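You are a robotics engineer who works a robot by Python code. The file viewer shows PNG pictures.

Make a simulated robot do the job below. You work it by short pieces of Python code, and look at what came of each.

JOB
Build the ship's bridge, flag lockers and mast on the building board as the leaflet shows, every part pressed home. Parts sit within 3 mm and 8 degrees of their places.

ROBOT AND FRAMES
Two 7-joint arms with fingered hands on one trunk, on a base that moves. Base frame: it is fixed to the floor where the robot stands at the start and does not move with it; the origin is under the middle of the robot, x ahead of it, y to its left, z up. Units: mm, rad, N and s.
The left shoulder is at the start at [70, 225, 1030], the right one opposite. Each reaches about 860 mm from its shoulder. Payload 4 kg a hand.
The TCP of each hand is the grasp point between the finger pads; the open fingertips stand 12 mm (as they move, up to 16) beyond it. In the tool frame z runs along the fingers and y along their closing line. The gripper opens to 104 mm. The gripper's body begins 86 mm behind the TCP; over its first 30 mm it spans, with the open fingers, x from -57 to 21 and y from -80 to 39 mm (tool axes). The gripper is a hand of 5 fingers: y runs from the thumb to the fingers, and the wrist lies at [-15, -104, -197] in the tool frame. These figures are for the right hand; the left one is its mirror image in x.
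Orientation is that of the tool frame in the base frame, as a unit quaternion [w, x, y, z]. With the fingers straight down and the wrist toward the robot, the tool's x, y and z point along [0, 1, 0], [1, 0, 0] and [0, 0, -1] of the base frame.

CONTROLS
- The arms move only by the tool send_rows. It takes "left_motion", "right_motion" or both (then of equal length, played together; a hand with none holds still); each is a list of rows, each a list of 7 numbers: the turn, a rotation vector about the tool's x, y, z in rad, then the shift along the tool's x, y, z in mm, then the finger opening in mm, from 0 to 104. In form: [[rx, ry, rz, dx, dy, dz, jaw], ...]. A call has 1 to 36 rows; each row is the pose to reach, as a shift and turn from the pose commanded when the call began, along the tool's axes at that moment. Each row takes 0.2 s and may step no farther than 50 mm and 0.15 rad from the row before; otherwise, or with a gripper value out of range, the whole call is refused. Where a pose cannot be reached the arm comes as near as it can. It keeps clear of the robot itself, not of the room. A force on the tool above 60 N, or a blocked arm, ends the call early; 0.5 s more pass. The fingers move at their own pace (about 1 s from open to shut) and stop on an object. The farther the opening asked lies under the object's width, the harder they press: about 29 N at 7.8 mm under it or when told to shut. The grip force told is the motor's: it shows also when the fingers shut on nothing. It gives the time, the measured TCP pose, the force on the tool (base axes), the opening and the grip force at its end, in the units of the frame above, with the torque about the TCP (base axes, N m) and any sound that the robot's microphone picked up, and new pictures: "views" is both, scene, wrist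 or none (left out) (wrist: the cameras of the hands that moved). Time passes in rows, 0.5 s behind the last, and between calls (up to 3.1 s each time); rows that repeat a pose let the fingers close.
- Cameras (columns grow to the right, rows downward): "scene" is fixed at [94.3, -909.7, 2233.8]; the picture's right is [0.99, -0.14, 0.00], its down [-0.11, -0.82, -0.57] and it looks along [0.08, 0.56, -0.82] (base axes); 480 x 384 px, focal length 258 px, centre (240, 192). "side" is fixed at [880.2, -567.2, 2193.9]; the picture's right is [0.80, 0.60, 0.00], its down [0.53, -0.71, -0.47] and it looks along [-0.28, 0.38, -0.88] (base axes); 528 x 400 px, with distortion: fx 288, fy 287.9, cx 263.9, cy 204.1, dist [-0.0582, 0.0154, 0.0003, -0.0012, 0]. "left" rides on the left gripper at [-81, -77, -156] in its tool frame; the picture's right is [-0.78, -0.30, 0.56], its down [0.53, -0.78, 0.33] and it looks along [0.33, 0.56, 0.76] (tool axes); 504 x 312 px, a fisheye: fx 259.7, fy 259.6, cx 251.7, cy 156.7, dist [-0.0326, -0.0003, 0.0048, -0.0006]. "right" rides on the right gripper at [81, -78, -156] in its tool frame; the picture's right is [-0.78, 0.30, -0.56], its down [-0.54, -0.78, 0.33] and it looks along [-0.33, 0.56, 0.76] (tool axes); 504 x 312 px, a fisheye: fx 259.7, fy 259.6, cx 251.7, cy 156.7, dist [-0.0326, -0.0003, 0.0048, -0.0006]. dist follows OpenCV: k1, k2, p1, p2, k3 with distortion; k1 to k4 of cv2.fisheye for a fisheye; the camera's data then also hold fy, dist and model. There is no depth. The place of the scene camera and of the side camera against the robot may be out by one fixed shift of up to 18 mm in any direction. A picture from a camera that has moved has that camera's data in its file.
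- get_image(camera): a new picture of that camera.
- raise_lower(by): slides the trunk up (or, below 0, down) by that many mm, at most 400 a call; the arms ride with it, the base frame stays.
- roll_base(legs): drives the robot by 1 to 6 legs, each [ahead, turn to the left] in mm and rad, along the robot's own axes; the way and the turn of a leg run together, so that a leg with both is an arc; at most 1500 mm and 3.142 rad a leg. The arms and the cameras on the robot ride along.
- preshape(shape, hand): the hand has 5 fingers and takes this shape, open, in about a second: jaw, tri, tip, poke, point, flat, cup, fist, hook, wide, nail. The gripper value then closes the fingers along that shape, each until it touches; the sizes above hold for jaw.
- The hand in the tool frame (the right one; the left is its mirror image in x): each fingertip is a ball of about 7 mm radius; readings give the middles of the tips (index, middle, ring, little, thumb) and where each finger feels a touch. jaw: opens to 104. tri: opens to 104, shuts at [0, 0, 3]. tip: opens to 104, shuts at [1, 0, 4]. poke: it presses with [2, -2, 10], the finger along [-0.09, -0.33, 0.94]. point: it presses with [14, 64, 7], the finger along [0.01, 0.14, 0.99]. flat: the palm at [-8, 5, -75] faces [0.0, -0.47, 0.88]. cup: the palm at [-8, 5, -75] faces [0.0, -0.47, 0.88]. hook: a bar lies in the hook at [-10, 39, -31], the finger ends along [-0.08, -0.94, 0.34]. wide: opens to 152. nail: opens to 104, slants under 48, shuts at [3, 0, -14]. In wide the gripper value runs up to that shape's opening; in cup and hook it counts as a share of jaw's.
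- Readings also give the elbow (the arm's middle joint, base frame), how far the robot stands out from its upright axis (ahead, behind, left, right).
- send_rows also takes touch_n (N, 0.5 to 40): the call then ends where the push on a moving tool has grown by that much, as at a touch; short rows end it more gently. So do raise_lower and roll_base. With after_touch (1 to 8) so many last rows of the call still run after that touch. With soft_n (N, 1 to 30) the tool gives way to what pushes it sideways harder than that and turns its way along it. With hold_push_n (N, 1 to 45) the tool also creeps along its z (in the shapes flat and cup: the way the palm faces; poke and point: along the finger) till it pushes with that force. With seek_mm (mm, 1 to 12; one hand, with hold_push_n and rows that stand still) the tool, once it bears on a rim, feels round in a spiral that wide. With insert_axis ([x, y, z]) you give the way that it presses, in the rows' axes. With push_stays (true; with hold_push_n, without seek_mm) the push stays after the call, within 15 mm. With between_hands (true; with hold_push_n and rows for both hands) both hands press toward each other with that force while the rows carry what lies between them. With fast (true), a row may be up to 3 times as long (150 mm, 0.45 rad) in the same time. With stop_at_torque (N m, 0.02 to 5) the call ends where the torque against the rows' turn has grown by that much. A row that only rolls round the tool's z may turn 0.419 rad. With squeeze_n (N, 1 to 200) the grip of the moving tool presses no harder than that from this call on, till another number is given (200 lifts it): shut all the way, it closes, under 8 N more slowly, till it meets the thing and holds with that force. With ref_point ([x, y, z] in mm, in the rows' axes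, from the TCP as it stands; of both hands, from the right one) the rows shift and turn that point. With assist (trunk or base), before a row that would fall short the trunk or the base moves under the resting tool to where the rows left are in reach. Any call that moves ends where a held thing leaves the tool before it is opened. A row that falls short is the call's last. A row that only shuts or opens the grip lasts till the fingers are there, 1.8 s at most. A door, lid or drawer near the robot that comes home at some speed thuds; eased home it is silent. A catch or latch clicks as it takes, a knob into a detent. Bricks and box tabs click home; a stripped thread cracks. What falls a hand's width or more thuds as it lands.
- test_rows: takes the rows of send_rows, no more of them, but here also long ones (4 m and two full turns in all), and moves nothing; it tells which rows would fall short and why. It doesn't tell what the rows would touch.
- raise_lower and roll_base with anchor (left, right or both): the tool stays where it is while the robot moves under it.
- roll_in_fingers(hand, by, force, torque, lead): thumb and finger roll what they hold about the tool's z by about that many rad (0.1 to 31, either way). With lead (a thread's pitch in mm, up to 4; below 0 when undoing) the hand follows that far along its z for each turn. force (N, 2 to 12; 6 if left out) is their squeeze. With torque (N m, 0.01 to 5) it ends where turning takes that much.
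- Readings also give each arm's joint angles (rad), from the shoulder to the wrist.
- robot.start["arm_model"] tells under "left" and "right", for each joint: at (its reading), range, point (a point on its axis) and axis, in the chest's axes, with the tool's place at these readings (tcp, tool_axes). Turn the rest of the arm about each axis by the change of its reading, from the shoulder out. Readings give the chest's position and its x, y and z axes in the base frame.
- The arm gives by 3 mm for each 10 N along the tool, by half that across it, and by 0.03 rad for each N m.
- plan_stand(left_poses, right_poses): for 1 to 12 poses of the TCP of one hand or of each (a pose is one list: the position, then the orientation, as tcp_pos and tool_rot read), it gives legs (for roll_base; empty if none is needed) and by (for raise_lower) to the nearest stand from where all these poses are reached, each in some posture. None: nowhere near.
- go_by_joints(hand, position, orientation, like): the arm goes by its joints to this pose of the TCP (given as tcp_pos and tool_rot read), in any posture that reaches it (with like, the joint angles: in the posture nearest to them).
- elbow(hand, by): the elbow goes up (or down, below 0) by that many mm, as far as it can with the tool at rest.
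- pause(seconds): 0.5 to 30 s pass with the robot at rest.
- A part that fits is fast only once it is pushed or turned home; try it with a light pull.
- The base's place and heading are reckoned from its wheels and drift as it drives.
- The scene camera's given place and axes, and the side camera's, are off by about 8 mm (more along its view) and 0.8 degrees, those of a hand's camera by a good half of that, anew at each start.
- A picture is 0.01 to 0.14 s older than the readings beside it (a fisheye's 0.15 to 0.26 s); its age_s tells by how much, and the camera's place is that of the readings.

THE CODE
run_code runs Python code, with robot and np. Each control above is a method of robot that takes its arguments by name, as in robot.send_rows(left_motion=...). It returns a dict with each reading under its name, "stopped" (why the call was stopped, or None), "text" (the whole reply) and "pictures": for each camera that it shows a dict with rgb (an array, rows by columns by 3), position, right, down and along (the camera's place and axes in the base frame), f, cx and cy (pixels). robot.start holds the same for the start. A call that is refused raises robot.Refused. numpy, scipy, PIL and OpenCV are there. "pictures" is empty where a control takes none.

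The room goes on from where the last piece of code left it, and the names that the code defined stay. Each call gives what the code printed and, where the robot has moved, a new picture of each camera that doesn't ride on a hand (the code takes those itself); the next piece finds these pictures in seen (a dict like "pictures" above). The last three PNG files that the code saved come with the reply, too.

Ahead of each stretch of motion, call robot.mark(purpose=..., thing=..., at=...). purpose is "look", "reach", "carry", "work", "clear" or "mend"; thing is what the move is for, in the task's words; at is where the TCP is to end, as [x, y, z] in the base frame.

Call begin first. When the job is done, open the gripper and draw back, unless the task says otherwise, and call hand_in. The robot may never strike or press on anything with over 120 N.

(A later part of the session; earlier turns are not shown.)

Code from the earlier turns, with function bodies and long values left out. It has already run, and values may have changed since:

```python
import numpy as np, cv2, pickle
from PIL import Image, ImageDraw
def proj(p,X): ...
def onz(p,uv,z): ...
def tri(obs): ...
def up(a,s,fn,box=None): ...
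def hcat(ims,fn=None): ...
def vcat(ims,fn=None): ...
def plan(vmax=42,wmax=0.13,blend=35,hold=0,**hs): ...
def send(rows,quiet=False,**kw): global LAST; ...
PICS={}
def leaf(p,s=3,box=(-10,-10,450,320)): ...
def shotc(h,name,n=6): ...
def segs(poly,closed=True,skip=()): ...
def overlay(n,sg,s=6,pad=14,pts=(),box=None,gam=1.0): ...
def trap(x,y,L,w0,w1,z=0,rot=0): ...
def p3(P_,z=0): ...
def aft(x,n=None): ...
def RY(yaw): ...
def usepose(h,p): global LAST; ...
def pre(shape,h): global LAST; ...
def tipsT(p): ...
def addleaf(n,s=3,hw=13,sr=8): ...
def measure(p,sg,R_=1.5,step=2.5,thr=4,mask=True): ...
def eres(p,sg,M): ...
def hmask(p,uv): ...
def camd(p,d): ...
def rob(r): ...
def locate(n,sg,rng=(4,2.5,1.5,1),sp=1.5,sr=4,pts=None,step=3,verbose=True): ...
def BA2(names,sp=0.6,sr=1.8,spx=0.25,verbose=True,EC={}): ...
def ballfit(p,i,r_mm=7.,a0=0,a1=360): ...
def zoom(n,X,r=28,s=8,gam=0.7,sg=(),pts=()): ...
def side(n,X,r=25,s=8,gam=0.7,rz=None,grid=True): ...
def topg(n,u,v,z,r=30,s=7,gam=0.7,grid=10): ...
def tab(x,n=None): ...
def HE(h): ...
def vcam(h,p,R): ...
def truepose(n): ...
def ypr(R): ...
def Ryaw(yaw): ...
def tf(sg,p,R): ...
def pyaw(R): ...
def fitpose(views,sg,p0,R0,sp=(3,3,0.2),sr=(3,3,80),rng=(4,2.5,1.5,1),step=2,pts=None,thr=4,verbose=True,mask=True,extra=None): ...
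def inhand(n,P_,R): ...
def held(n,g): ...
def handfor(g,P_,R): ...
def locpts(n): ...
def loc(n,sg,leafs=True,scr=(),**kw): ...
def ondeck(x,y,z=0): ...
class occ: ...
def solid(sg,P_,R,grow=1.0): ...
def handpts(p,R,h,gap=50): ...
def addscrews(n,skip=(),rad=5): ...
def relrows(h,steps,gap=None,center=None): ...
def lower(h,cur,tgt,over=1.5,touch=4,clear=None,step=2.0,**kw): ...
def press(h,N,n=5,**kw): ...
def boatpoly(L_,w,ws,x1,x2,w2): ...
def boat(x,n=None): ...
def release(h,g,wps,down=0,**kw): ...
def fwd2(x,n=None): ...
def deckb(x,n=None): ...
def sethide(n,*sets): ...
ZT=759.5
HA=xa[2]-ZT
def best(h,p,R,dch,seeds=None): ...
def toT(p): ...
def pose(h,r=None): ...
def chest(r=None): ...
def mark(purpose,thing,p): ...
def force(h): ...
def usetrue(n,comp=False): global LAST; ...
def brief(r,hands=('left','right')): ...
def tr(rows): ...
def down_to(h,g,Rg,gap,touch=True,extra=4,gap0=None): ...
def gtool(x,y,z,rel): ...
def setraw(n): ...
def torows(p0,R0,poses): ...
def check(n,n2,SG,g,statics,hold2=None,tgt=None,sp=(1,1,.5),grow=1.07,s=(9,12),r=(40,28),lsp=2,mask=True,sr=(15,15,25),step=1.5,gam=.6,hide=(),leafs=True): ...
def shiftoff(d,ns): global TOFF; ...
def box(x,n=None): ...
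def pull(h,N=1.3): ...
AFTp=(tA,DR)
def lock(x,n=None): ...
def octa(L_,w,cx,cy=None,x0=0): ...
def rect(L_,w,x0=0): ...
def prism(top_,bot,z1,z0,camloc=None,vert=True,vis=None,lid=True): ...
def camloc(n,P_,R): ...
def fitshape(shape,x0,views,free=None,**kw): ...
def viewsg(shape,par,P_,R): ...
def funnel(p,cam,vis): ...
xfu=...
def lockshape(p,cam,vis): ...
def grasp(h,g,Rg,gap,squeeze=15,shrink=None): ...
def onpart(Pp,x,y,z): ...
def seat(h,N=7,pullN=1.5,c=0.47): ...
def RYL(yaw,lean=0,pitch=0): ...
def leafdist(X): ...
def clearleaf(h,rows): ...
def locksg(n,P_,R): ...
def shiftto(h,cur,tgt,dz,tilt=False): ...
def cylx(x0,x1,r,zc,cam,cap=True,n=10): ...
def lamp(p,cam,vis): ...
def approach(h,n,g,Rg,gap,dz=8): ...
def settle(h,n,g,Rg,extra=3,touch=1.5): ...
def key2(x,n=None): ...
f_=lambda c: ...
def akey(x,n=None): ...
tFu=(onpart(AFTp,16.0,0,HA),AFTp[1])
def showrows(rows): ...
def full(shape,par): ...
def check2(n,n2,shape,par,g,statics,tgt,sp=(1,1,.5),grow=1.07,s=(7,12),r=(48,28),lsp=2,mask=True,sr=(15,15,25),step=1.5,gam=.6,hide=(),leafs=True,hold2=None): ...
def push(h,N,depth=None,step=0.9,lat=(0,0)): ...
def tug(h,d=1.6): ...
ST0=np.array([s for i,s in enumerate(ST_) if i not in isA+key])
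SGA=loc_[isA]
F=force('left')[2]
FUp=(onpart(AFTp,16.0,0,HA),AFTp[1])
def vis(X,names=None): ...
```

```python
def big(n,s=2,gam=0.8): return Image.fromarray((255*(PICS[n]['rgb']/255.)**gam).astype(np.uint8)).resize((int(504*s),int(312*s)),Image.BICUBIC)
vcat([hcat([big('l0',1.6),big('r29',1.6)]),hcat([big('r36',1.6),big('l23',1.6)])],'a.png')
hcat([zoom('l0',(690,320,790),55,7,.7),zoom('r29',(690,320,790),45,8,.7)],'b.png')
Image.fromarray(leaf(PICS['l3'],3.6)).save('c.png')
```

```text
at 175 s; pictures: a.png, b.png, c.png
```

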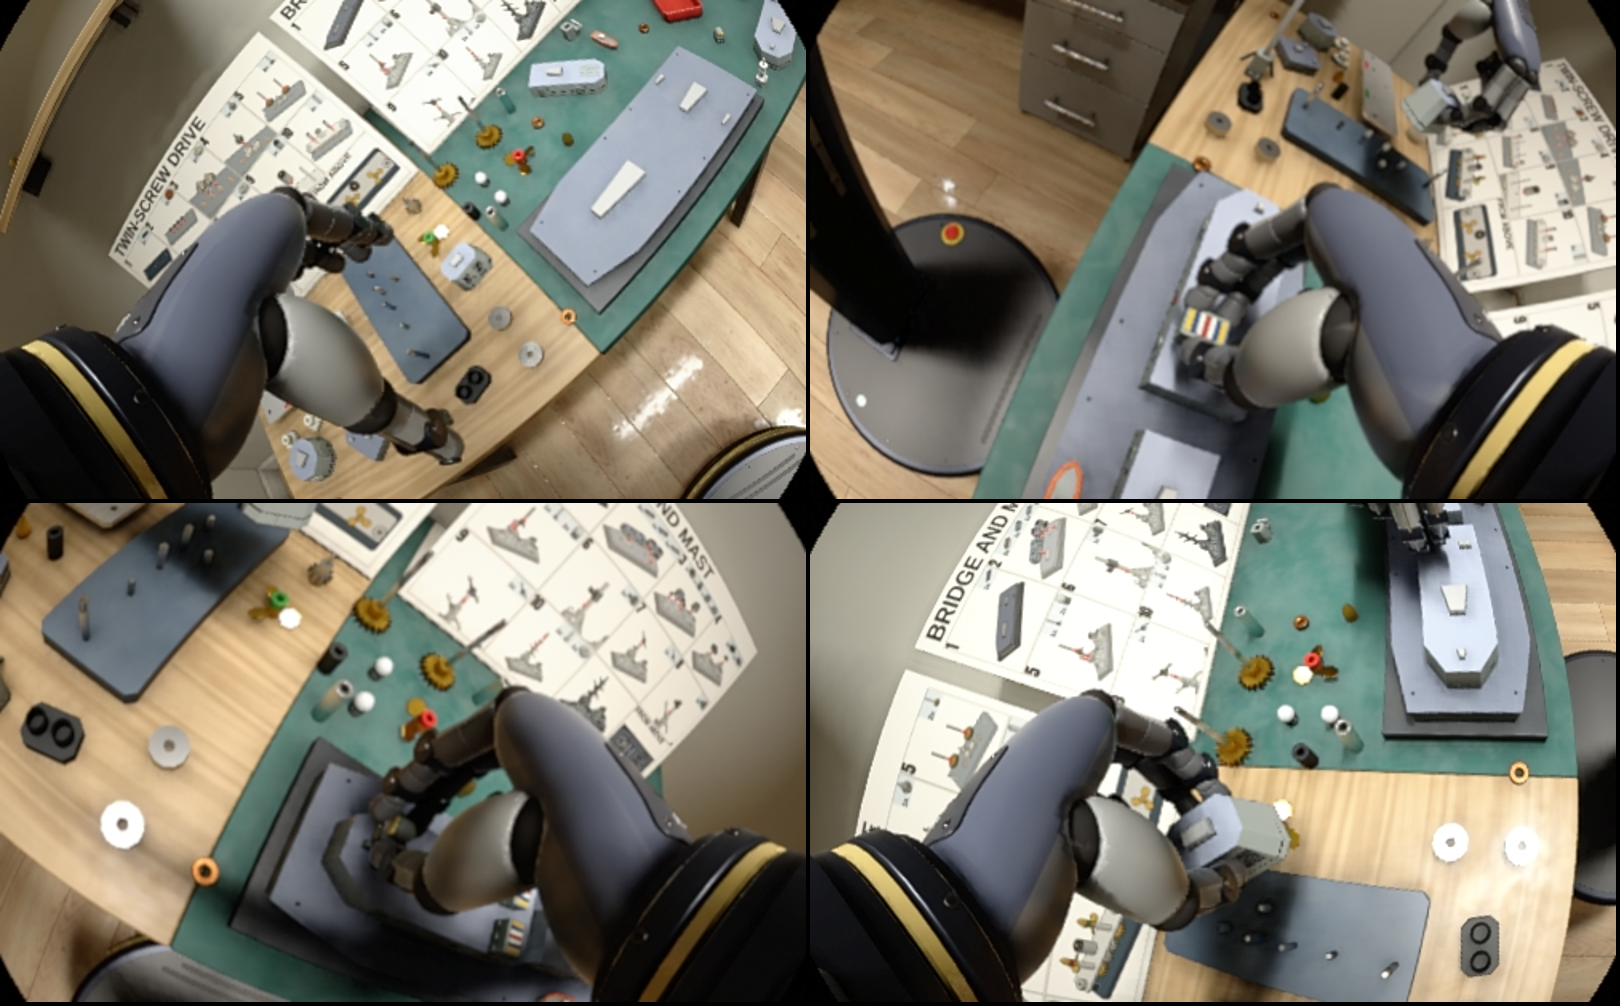

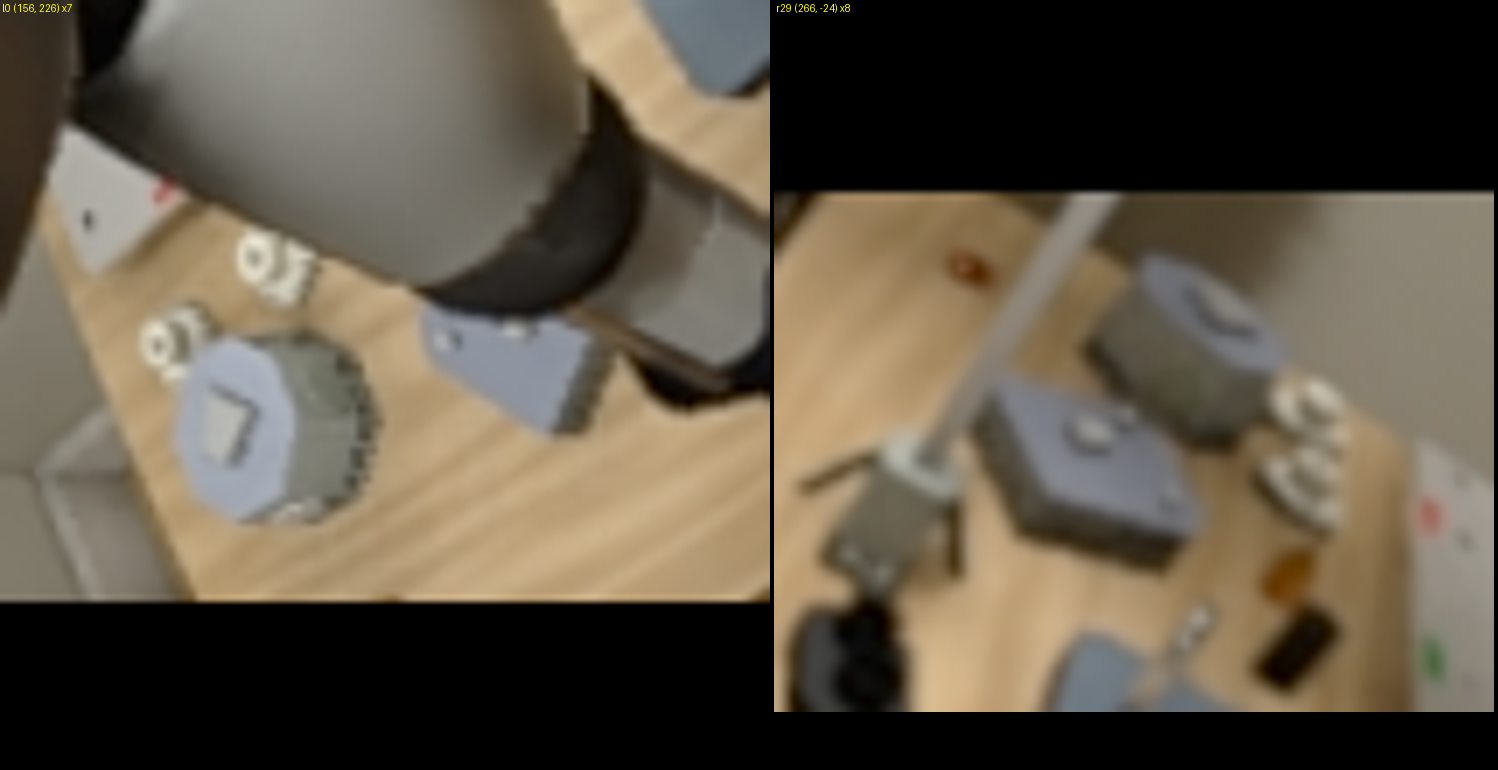

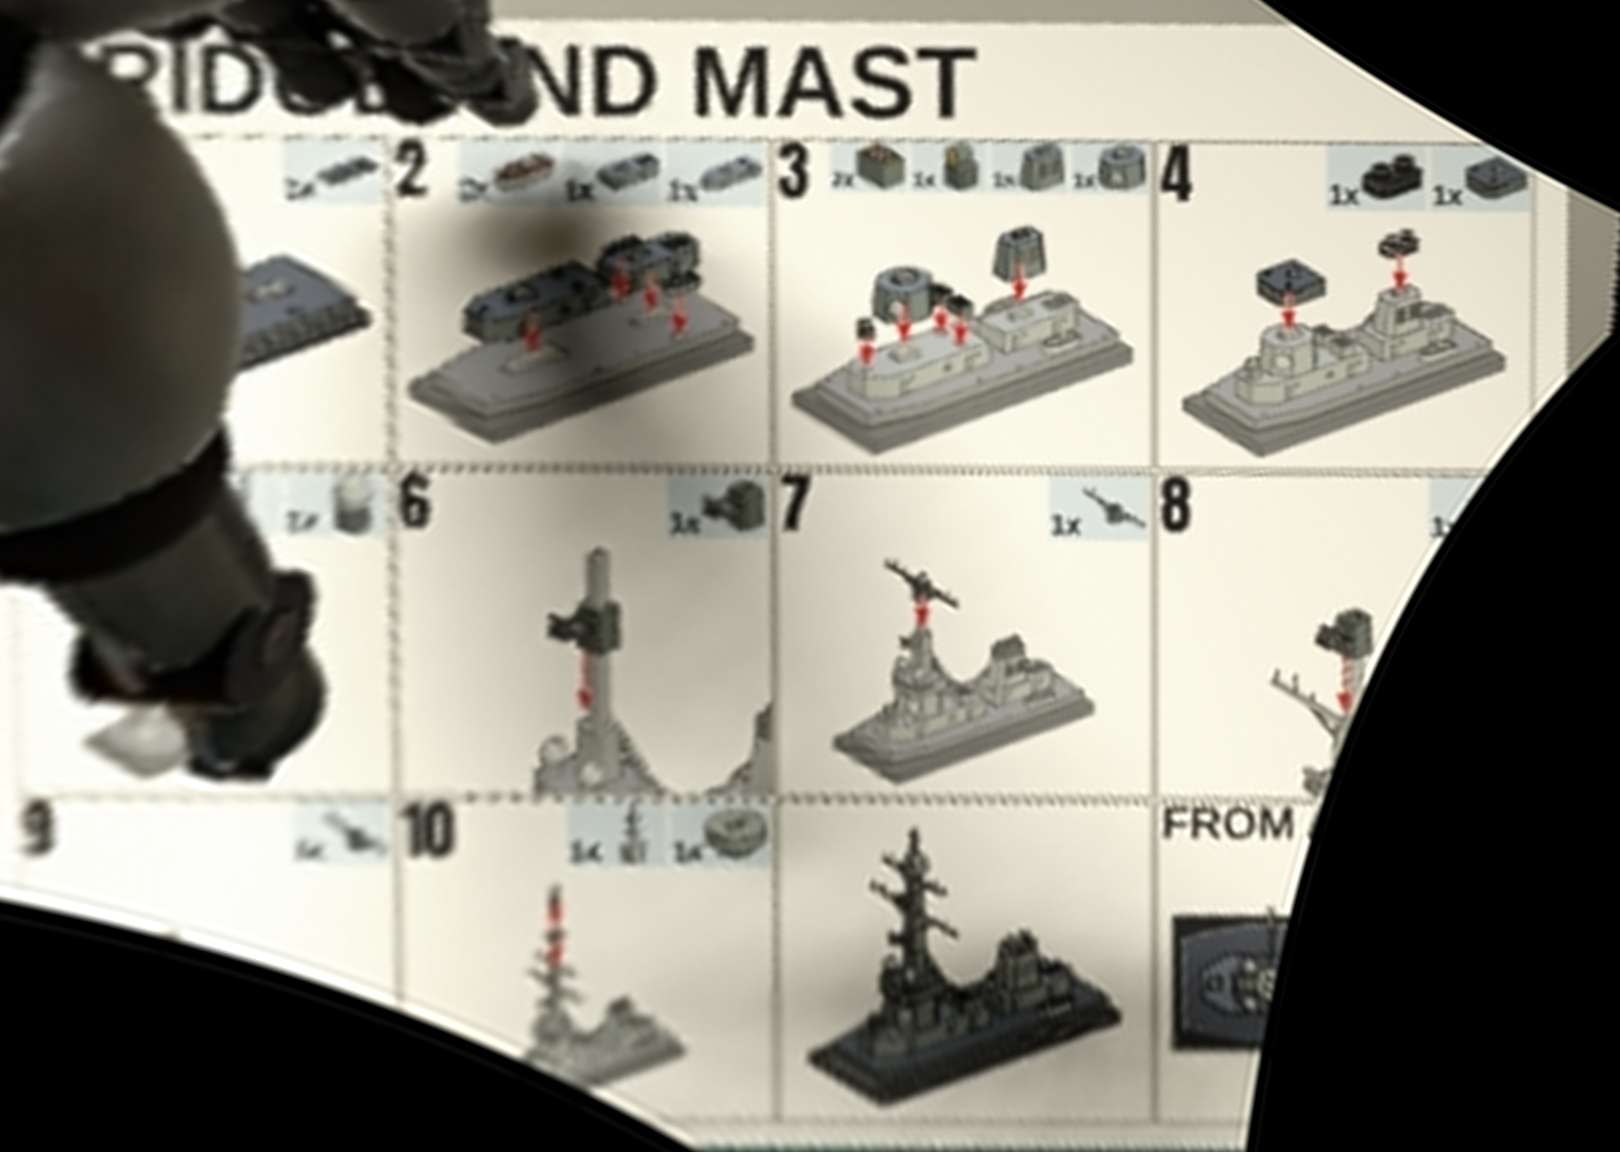

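```python
print('bridge key',tri([(PICS['l0'],(189.1,287.1)),(PICS['r29'],(321.8,14.5))]))
print('wheel key',tri([(PICS['l0'],(229.6,272.9)),(PICS['r29'],(305.8,30))]))
print('mast foot',onz(PICS['r29'],(277.4,46.5),ZT+3), 'collar',[onz(PICS['r29'],(284.5,33.5),z) for z in (790,800,810)])
print('white things',onz(PICS['l0'],(156+160/7,226+342/7),780),onz(PICS['l0'],(156+262/7,226+255/7),780))
print([n for n in PICS if 'hand' not in PICS[n]])
sd=np.mean([robot.get_image(camera='side')['pictures']['side']['rgb'].astype(float) for i in range(6)],0).astype(np.uint8)
ps_=toT(robot.get_image(camera='side')['pictures']['side']); ps_['rgb']=sd; PICS['sd2']=ps_
uv=proj(ps_,np.array([700,280,790.])); print(uv)
up(sd,12,'a.png',box=(int(uv[0]-35),int(uv[1]-35),int(uv[0]+35),int(uv[1]+35)))
hcat([topg('l0',715,405,795,45,6),topg('r29',715,405,795,45,6)],'b.png')
```

```text
bridge key (array([710.35, 379.44, 794.87]), [array([-0.2, -0.2]), array([-0.2,  0. ])])
wheel key (array([684.91, 279.97, 779.29]), [array([-0.4, -0.4]), array([-0.5, -0. ])])
mast foot [645.87 187.72 762.5 ] collar [array([645.13, 197.61, 790.  ]), array([643.74, 179.09, 800.  ]), array([642.35, 160.57, 810.  ])]
white things [758.31 406.94 780.  ] [756.37 349.59 780.  ]
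[]
[328.72 169.59]
at 175 s; pictures: a.png, b.png
```

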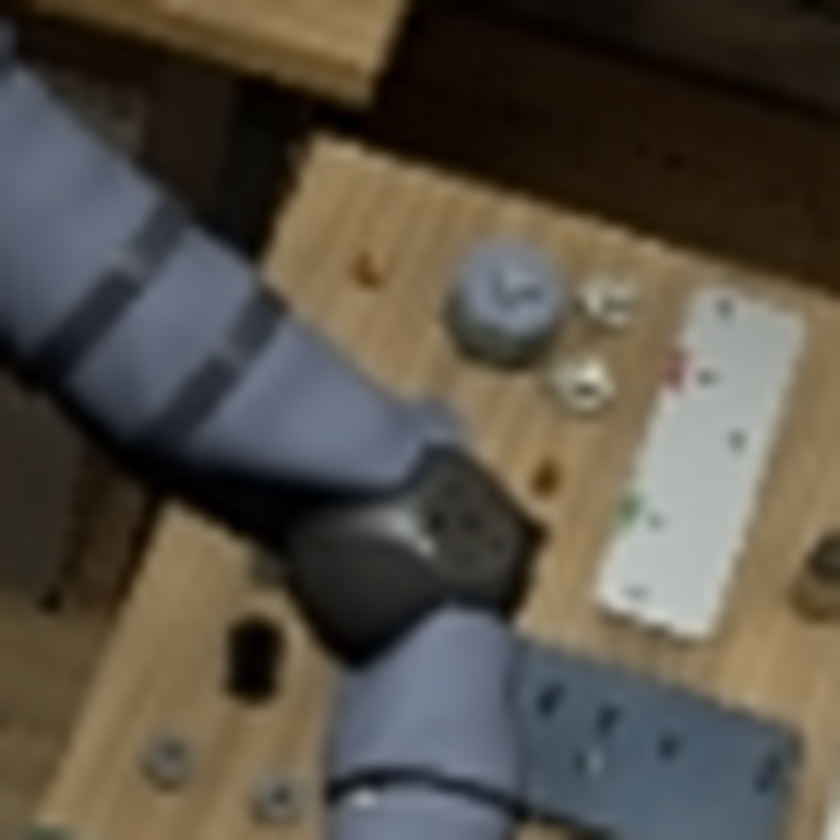

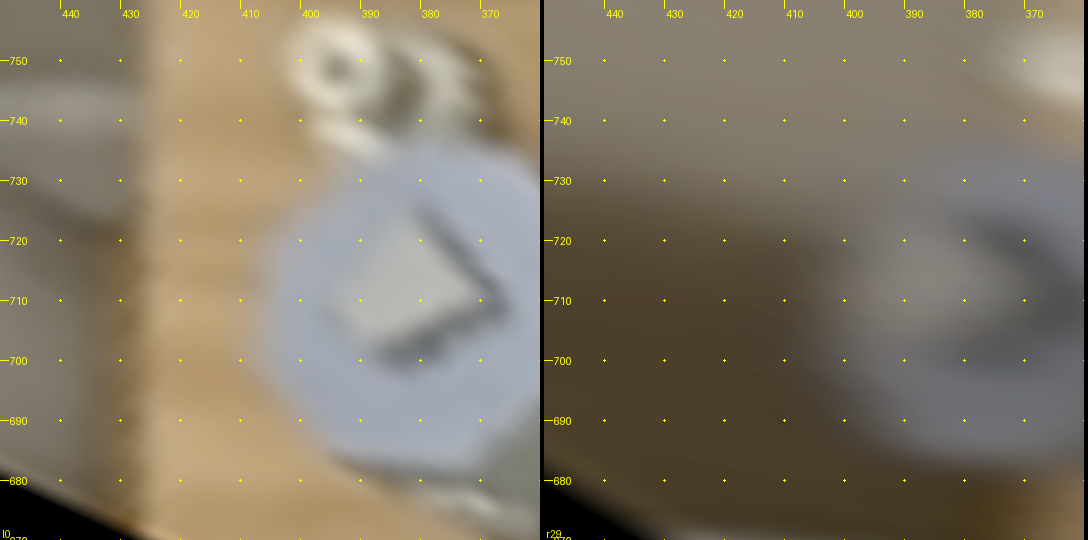

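```python
for z in (800,860,900,940): print(z,[(a,b) for a,b,c in vis((645,190,z))][:12])
print([proj(PICS['r29'],np.array([645,190,z])) for z in (800,850,870,900)])
s0=toT(robot.start['pictures']['side']); s0['rgb']=robot.start['pictures']['side']['rgb']
c0=toT(robot.start['pictures']['scene'])
uv=proj(s0,np.array([645,190,800.])); print([proj(s0,np.array([645,190,z])) for z in(760,900,960)])
Image.fromarray(leaf(PICS['l2'],4,(-10,110,230,200))).save('a.png')
print(pose('left'),chest())
```

```text
800 [('r26', 467), ('r25', 469), ('r24', 475), ('r31', 475), ('r30', 476), ('r29', 480)]
860 []
900 []
940 []
[array([286.2 ,  31.32]), array([299.24,  10.67]), array([304.8,   2. ]), array([313.49, -11.36])]
[array([314.78, 181.34]), array([318.7 , 167.53]), array([320.57, 160.95])]
(array([ 674.58, -268.48,  811.7 ]), array([[-0.01, -1.  , -0.  ],
       [-1.  ,  0.01, -0.  ],
       [ 0.  ,  0.  , -1.  ]])) (array([ 333.98, -155.52, 1188.6 ]), array([[ 1.  ,  0.01,  0.  ],
       [-0.01,  1.  ,  0.  ],
       [-0.  , -0.  ,  1.  ]]))
at 175 s; pictures: a.png
```

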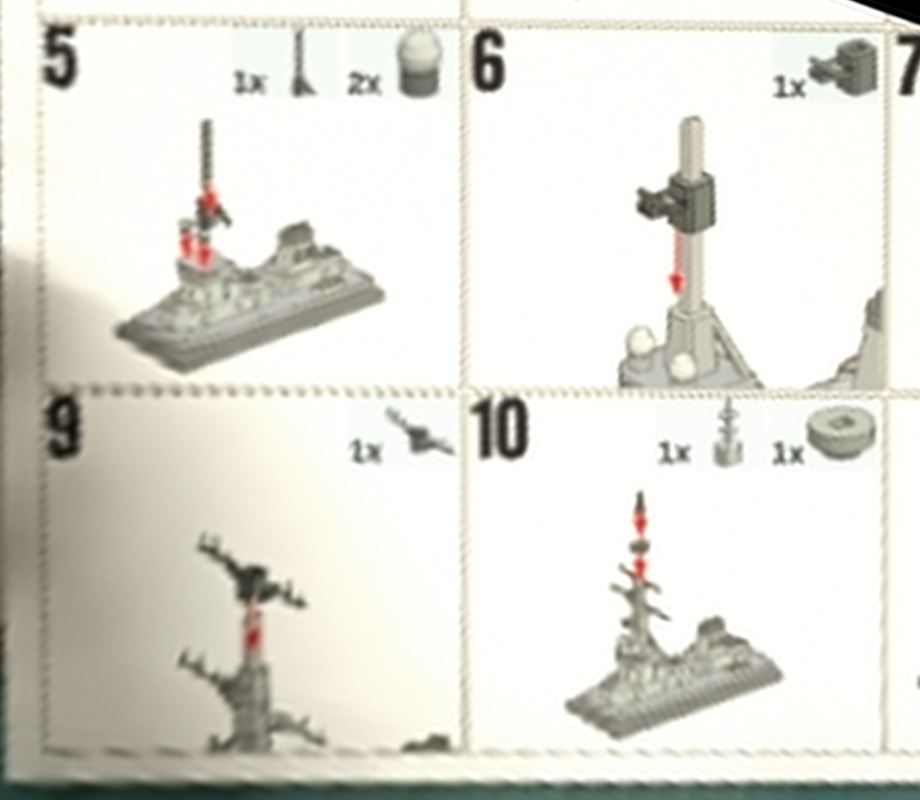

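```python
FUs=tf(np.array(segs(p3(octa(xfu[5],xfu[6],xfu[7],x0=xfu[8]),xfu[4]))),*FUp)
with occ('l38',solid(full(funnel,xfu[4:]),*tFu,1.1),solid(SGA,*AFTp,1.1)): loc('l38',ST0,sp=2)
p0,R0=usetrue('l38')
hb=np.array([708,377,880.])
rows=release('left',47,[(p0+[0,0,82],R0,52),((735,-70,930),RY(-120),70),((765,170,935),RY(-55),76),(hb+[10,-20,30],RY(-12),76),(hb,RY(-8),76)],hold=2,blend=40)
tr(rows); showrows(rows); clearleaf('left',rows['left_motion'])
```

```text
loc l38 leaf 0 screws 5 edges 470 0.1 shift [-0.59  1.66 -0.13] [-0.04  0.72  1.77] tcp true [ 674.12 -268.79  812.64] read [ 674.58 -268.48  811.7 ] [ 674.67 -270.29  812.71]
true l38 [ 674.12 -268.79  812.64] [179.24  -0.31   0.11]
30 rows; every row is in reach
   674   -269    813    179     -0      0     47
   674   -269    836    179     -0      0     48
   674   -269    873    179     -0      0     51
   678   -257    897   -177     -0      0     53
   685   -233    901   -170     -0      0     55
   692   -209    905   -162     -0      0     57
   700   -185    910   -155     -0      0     60
   707   -161    914   -148     -0      0     62
   715   -136    918   -140     -0     -0     64
   722   -112    923   -133     -0     -0     66
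   729    -88    927   -126     -0     -0     68
   736    -63    930   -118     -0     -0     70
   739    -36    931   -111      0      0     71
   743     -9    931   -103      0      0     72
   746     19    932    -96      0      0     72
   749     46    932    -89      0      0     73
   753     73    933    -81      0      0     74
   756    101    934    -74      0      0     74
   760    127    934    -67      0      0     75
   763    155    935    -59      0      0     76
   762    184    933    -52      0      0     76
   753    216    929    -44      0      0     76
   745    249    924    -37      0      0     76
   737    281    920    -30      0      0     76
   729    313    916    -22      0      0     76
   721    345    911    -15      0      0     76
   713    367    895    -10      0      0     76
   708    377    880     -8      0      0     76
   708    377    880     -8      0      0     76
   708    377    880     -8      0      0     76
camera, hand to leaflet [256.37 173.08]
at 175 s; pictures: scene, side
```

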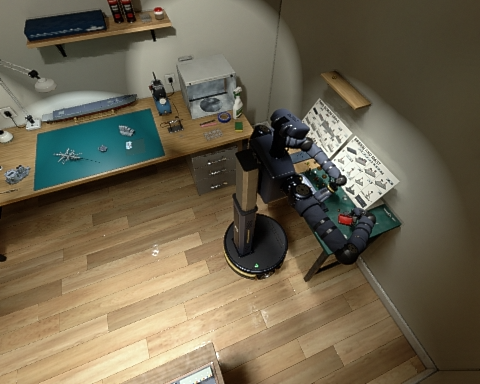

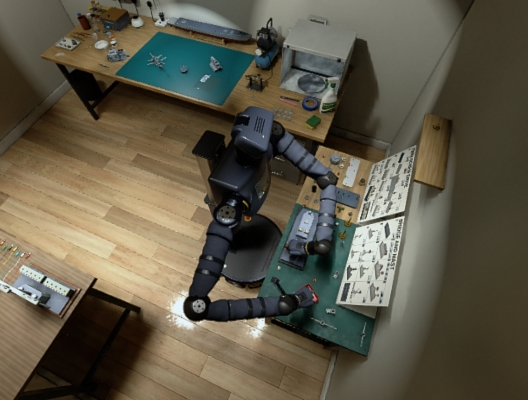

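```python
mark('reach','bridge',hb); r=send(rows)
shotc('left','l39'); shotc('right','r53')
big('l39',3).save('a.png'); big('r53',2).save('b.png')
```

```text
t 181.9 stopped  
  left T [710.64 375.7  884.6 ] ypr [-8.23 -0.02  0.32] F [0. 0. 0.] Fm [0.16 0.13 0.11] gap 74.4 grip 0.1 q [1.08, 1.887, -1.574, 1.892, 1.737, -0.438, -0.258] 
   touch None
at 182 s; pictures: scene, side, a.png, b.png
```

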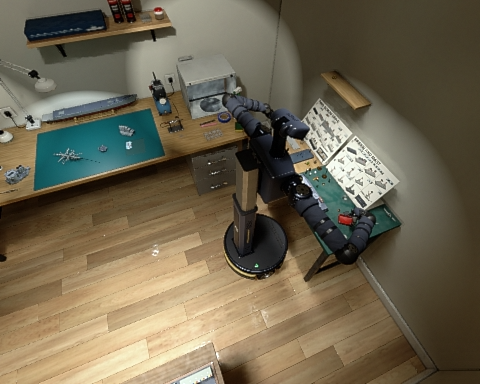

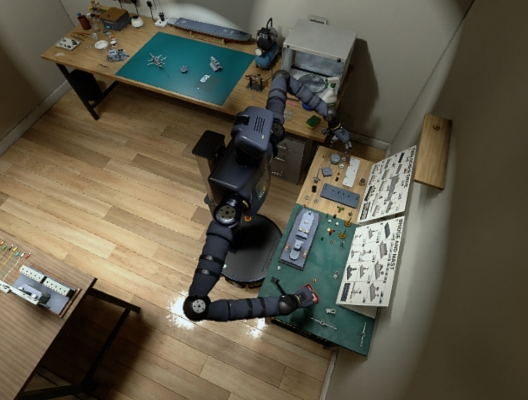

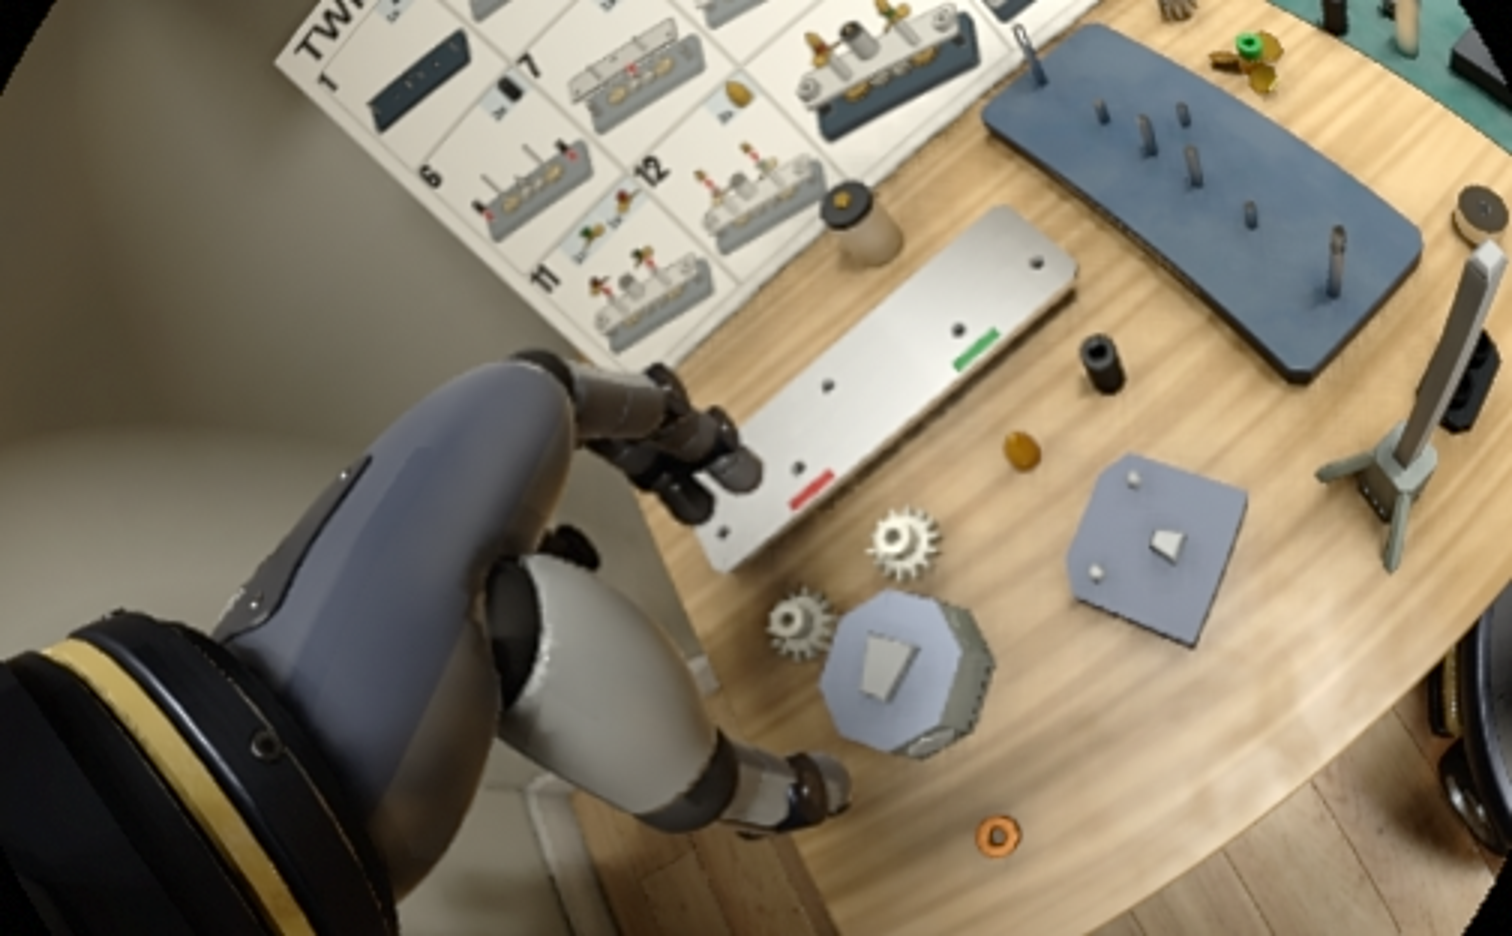

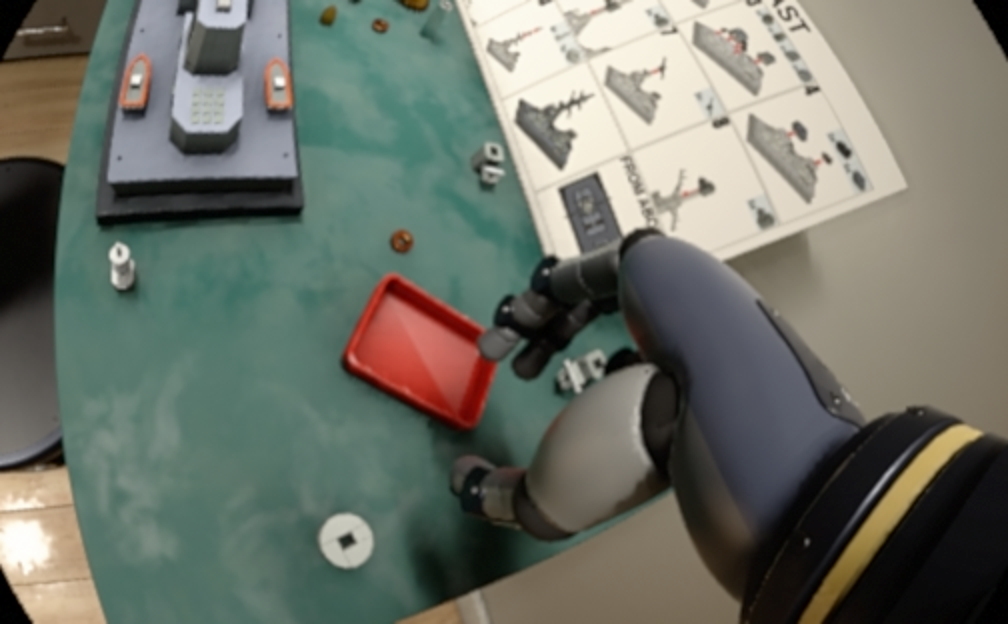

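```python
hcat([zoom('l39',(710,379,785),42,9,.8),topg('l39',712,379,793,50,7.5,.8)],'a.png')
hcat([zoom('l39',(685,280,775),40,9,.8),topg('l39',686,280,776,45,8,.8)],'b.png')
overlay('l39',[],8,box=(425,65,504,200),gam=.8,pts=[(645,190,760),(645,190,800),(645,190,900)]).save('c.png')
```

```text
at 182 s; pictures: a.png, b.png, c.png
```

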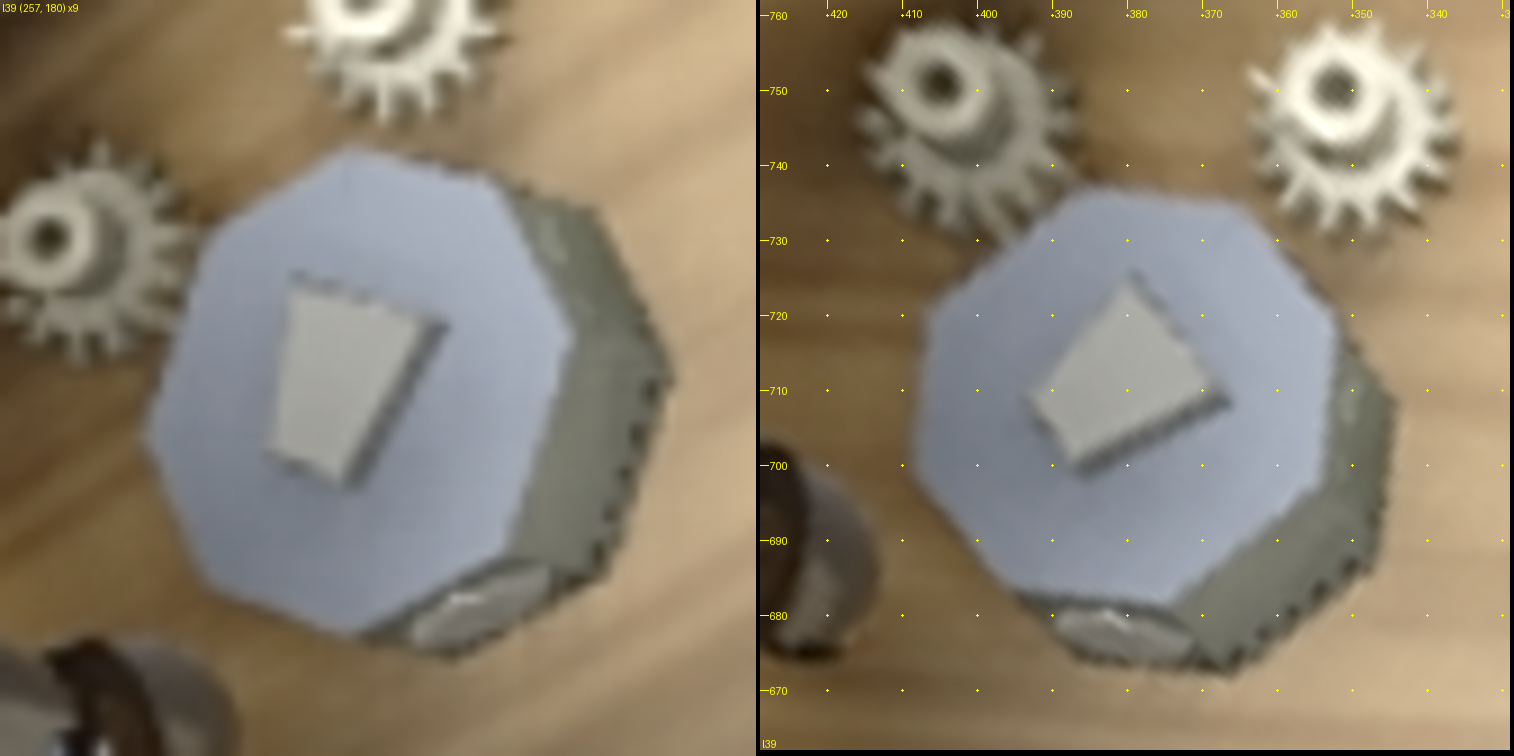

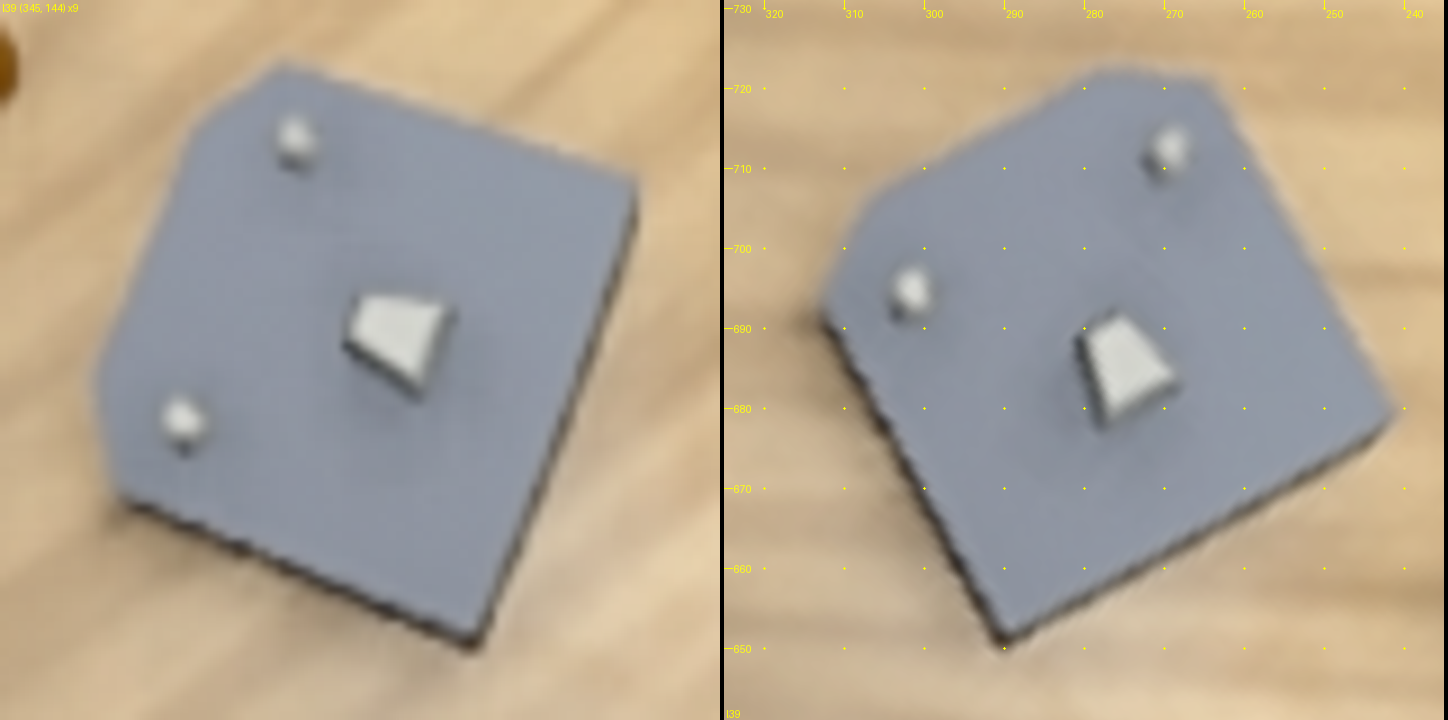

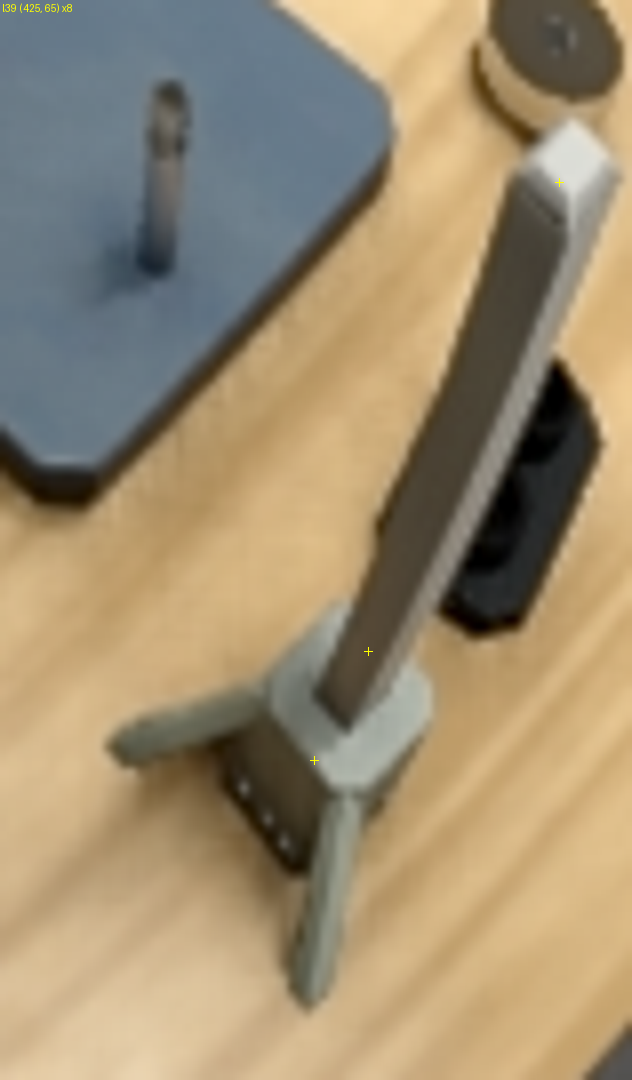

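```python
def bridge(p,cam,vis):
    H,Lt,wt,ct,xo,Lb,wb,cb,kx,kL,k0,k1,kh=p
    sg,vis=prism(octa(Lt,wt,ct,x0=xo),octa(Lb,wb,cb),H,0,cam,vis=vis)
    return sg+segs(trap(kx,0,kL,k0,k1,H+kh)),vis
x0=np.array([709.5,380.5,ZT,39,33.5,55,51,15,0,59,56,16,0,21,10.5,18,4.5])
xb,mb=fitshape(bridge,x0,['l39'],free=[0,1,3,5,6,7,9,10,11,12,13,14,15],rng=(3,2,1.5,1),step=1.5)
xb2,mb=fitshape(bridge,xb,['l39','l0'],free=[0,1,3,4,5,6,7,8,9,10,11,12,13,14,15,16],rng=(1.5,1),step=1.5)
hcat([zoom('l39',(710,379,785),42,9,.8,sg=mb(xb,'l39')),zoom('l0',(710,379,785),22,14,.8,sg=mb(xb2,'l0'))],'a.png')
for X,nm in [((286.2-0.0,0),'')]: pass
for uv,nm in [((257+50/9,180+238/9),'gear1 top'),((257+365/9,180-2/9),'gear2 top')]: print(nm,[onz(PICS['l39'],uv,z) for z in(775,785)])
print(tri([(PICS['l39'],(257+50/9,180+238/9)),(PICS['l0'],(156+157/7,226+343/7))]))
```

```text
fit [709.19 380.47 759.5   38.9   33.5   56.46  50.41  15.05   0.    62.33  55.71  16.98   0.    19.52   9.35  18.08   4.5 ] n [199] med [0.13]
fit [708.69 380.19 759.5   38.98  34.61  56.24  50.16  14.98  -0.2   62.55  54.46  17.06  -0.14  19.41   9.4   18.05   4.95] n [202, 107] med [0.13, 0.22]
gear1 top [array([760.32, 411.99, 775.  ]), array([755.03, 407.94, 785.  ])]
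gear2 top [array([758.53, 356.22, 775.  ]), array([753.32, 354.23, 785.  ])]
(array([759.91, 411.18, 777.05]), [array([-0.2, -0.5]), array([0.1, 0.2])])
at 182 s; pictures: a.png
```

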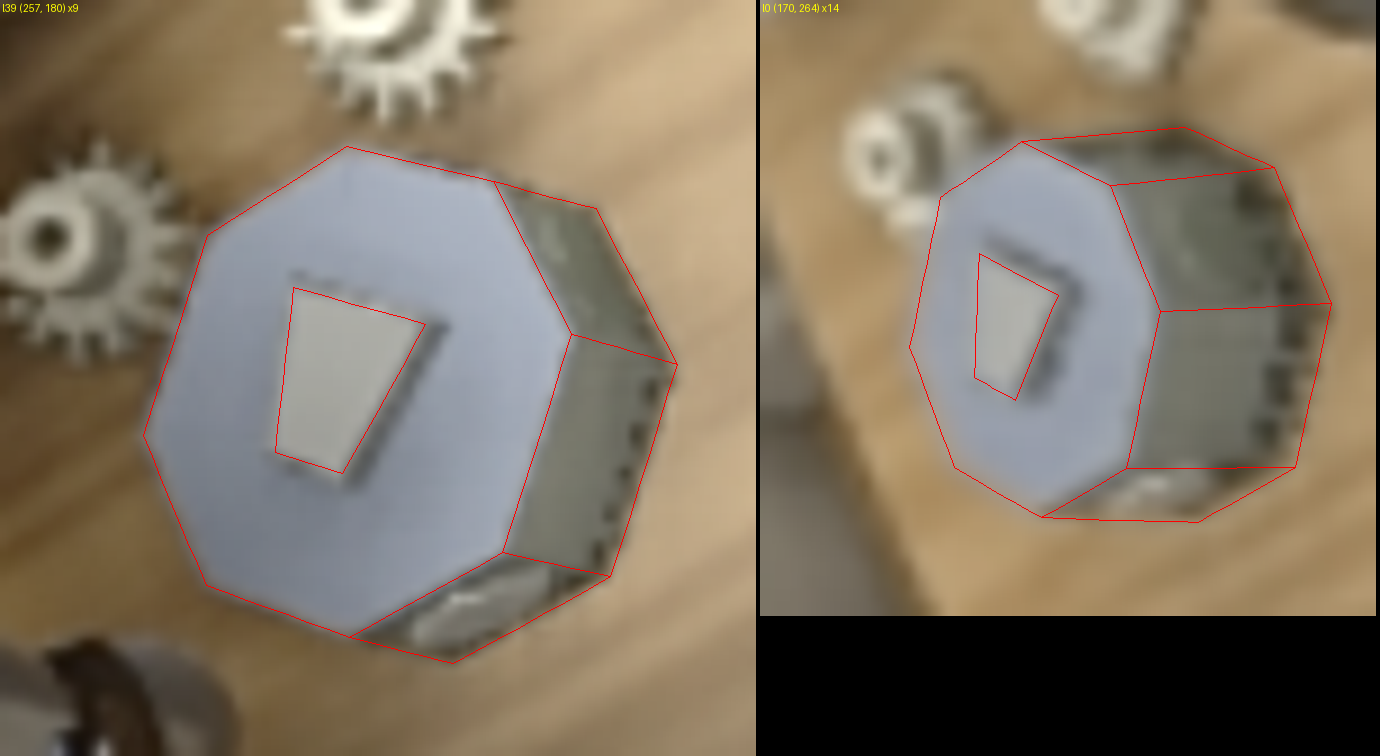

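```python
xbr=xb2.copy(); xbr[8]=0; xbr[12]=0; xbr[4]=34.3; xbr[:2]=[709,380.3]
usetrue('l39')
Rg=RY(39); g=np.array([709,380.3,ZT+29])+Rg@[0,1.2,0]
rows=plan(vmax=30,left=[(g+[0,0,32],Rg,64),(g,Rg,62)],hold=1,blend=12)
tr(rows); showrows(rows)
mark('reach','bridge',g); r=send(rows); shotc('left','l40')
SG=viewsg(bridge,xbr[4:],np.r_[709,380.3,ZT],Ryaw(39))
Pb=fitpose('l40',SG,np.r_[709,380.3,ZT],Ryaw(39),sp=(4,4,2),sr=(5,5,30),rng=(6,4,2.5,1.5,1),step=1.5)
print(inhand('l40',*Pb))
zoom('l40',(709,380,780),70,6,.7,sg=tf(SG('l40'),*Pb)).save('a.png')
```

```text
true l39 [708.58 376.05 884.75] [-8.14 -0.16  0.38]
10 rows; every row is in reach
   709    376    879     -4     -0      0     75
   709    377    871      2     -0      0     73
   709    378    861      9     -0      0     72
   709    379    851     16     -0      0     70
   709    379    842     24     -0      0     68
   710    380    832     31     -0      0     66
   710    381    822     38     -0      0     64
   710    381    801     39      0      0     63
   710    381    788     39      0      0     62
   710    381    788     39      0      0     62
t 184.1 stopped  
  left T [708.92 382.7  787.8 ] ypr [39.05  0.   -0.36] F [0.77 0.93 0.3 ] Fm  gap 61.3 grip 0.1 q [1.168, 1.669, -1.913, 1.95, 0.391, -0.738, 1.714] 
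   touch None
pose [709.47 379.37 757.8 ] ypr [38.91  0.26  0.25] d [ 0.47 -0.93 -1.7   0.63  6.26 -1.59] sd [0.14 0.21 0.4  2.8  3.1  4.7 ] [(177, 0.23)]
(array([-1.3 , -1.19, 30.47]), array([[ 1.  ,  0.  , -0.01],
       [ 0.  , -1.  ,  0.01],
       [-0.01, -0.01, -1.  ]]))
at 184 s; pictures: scene, side, a.png
```

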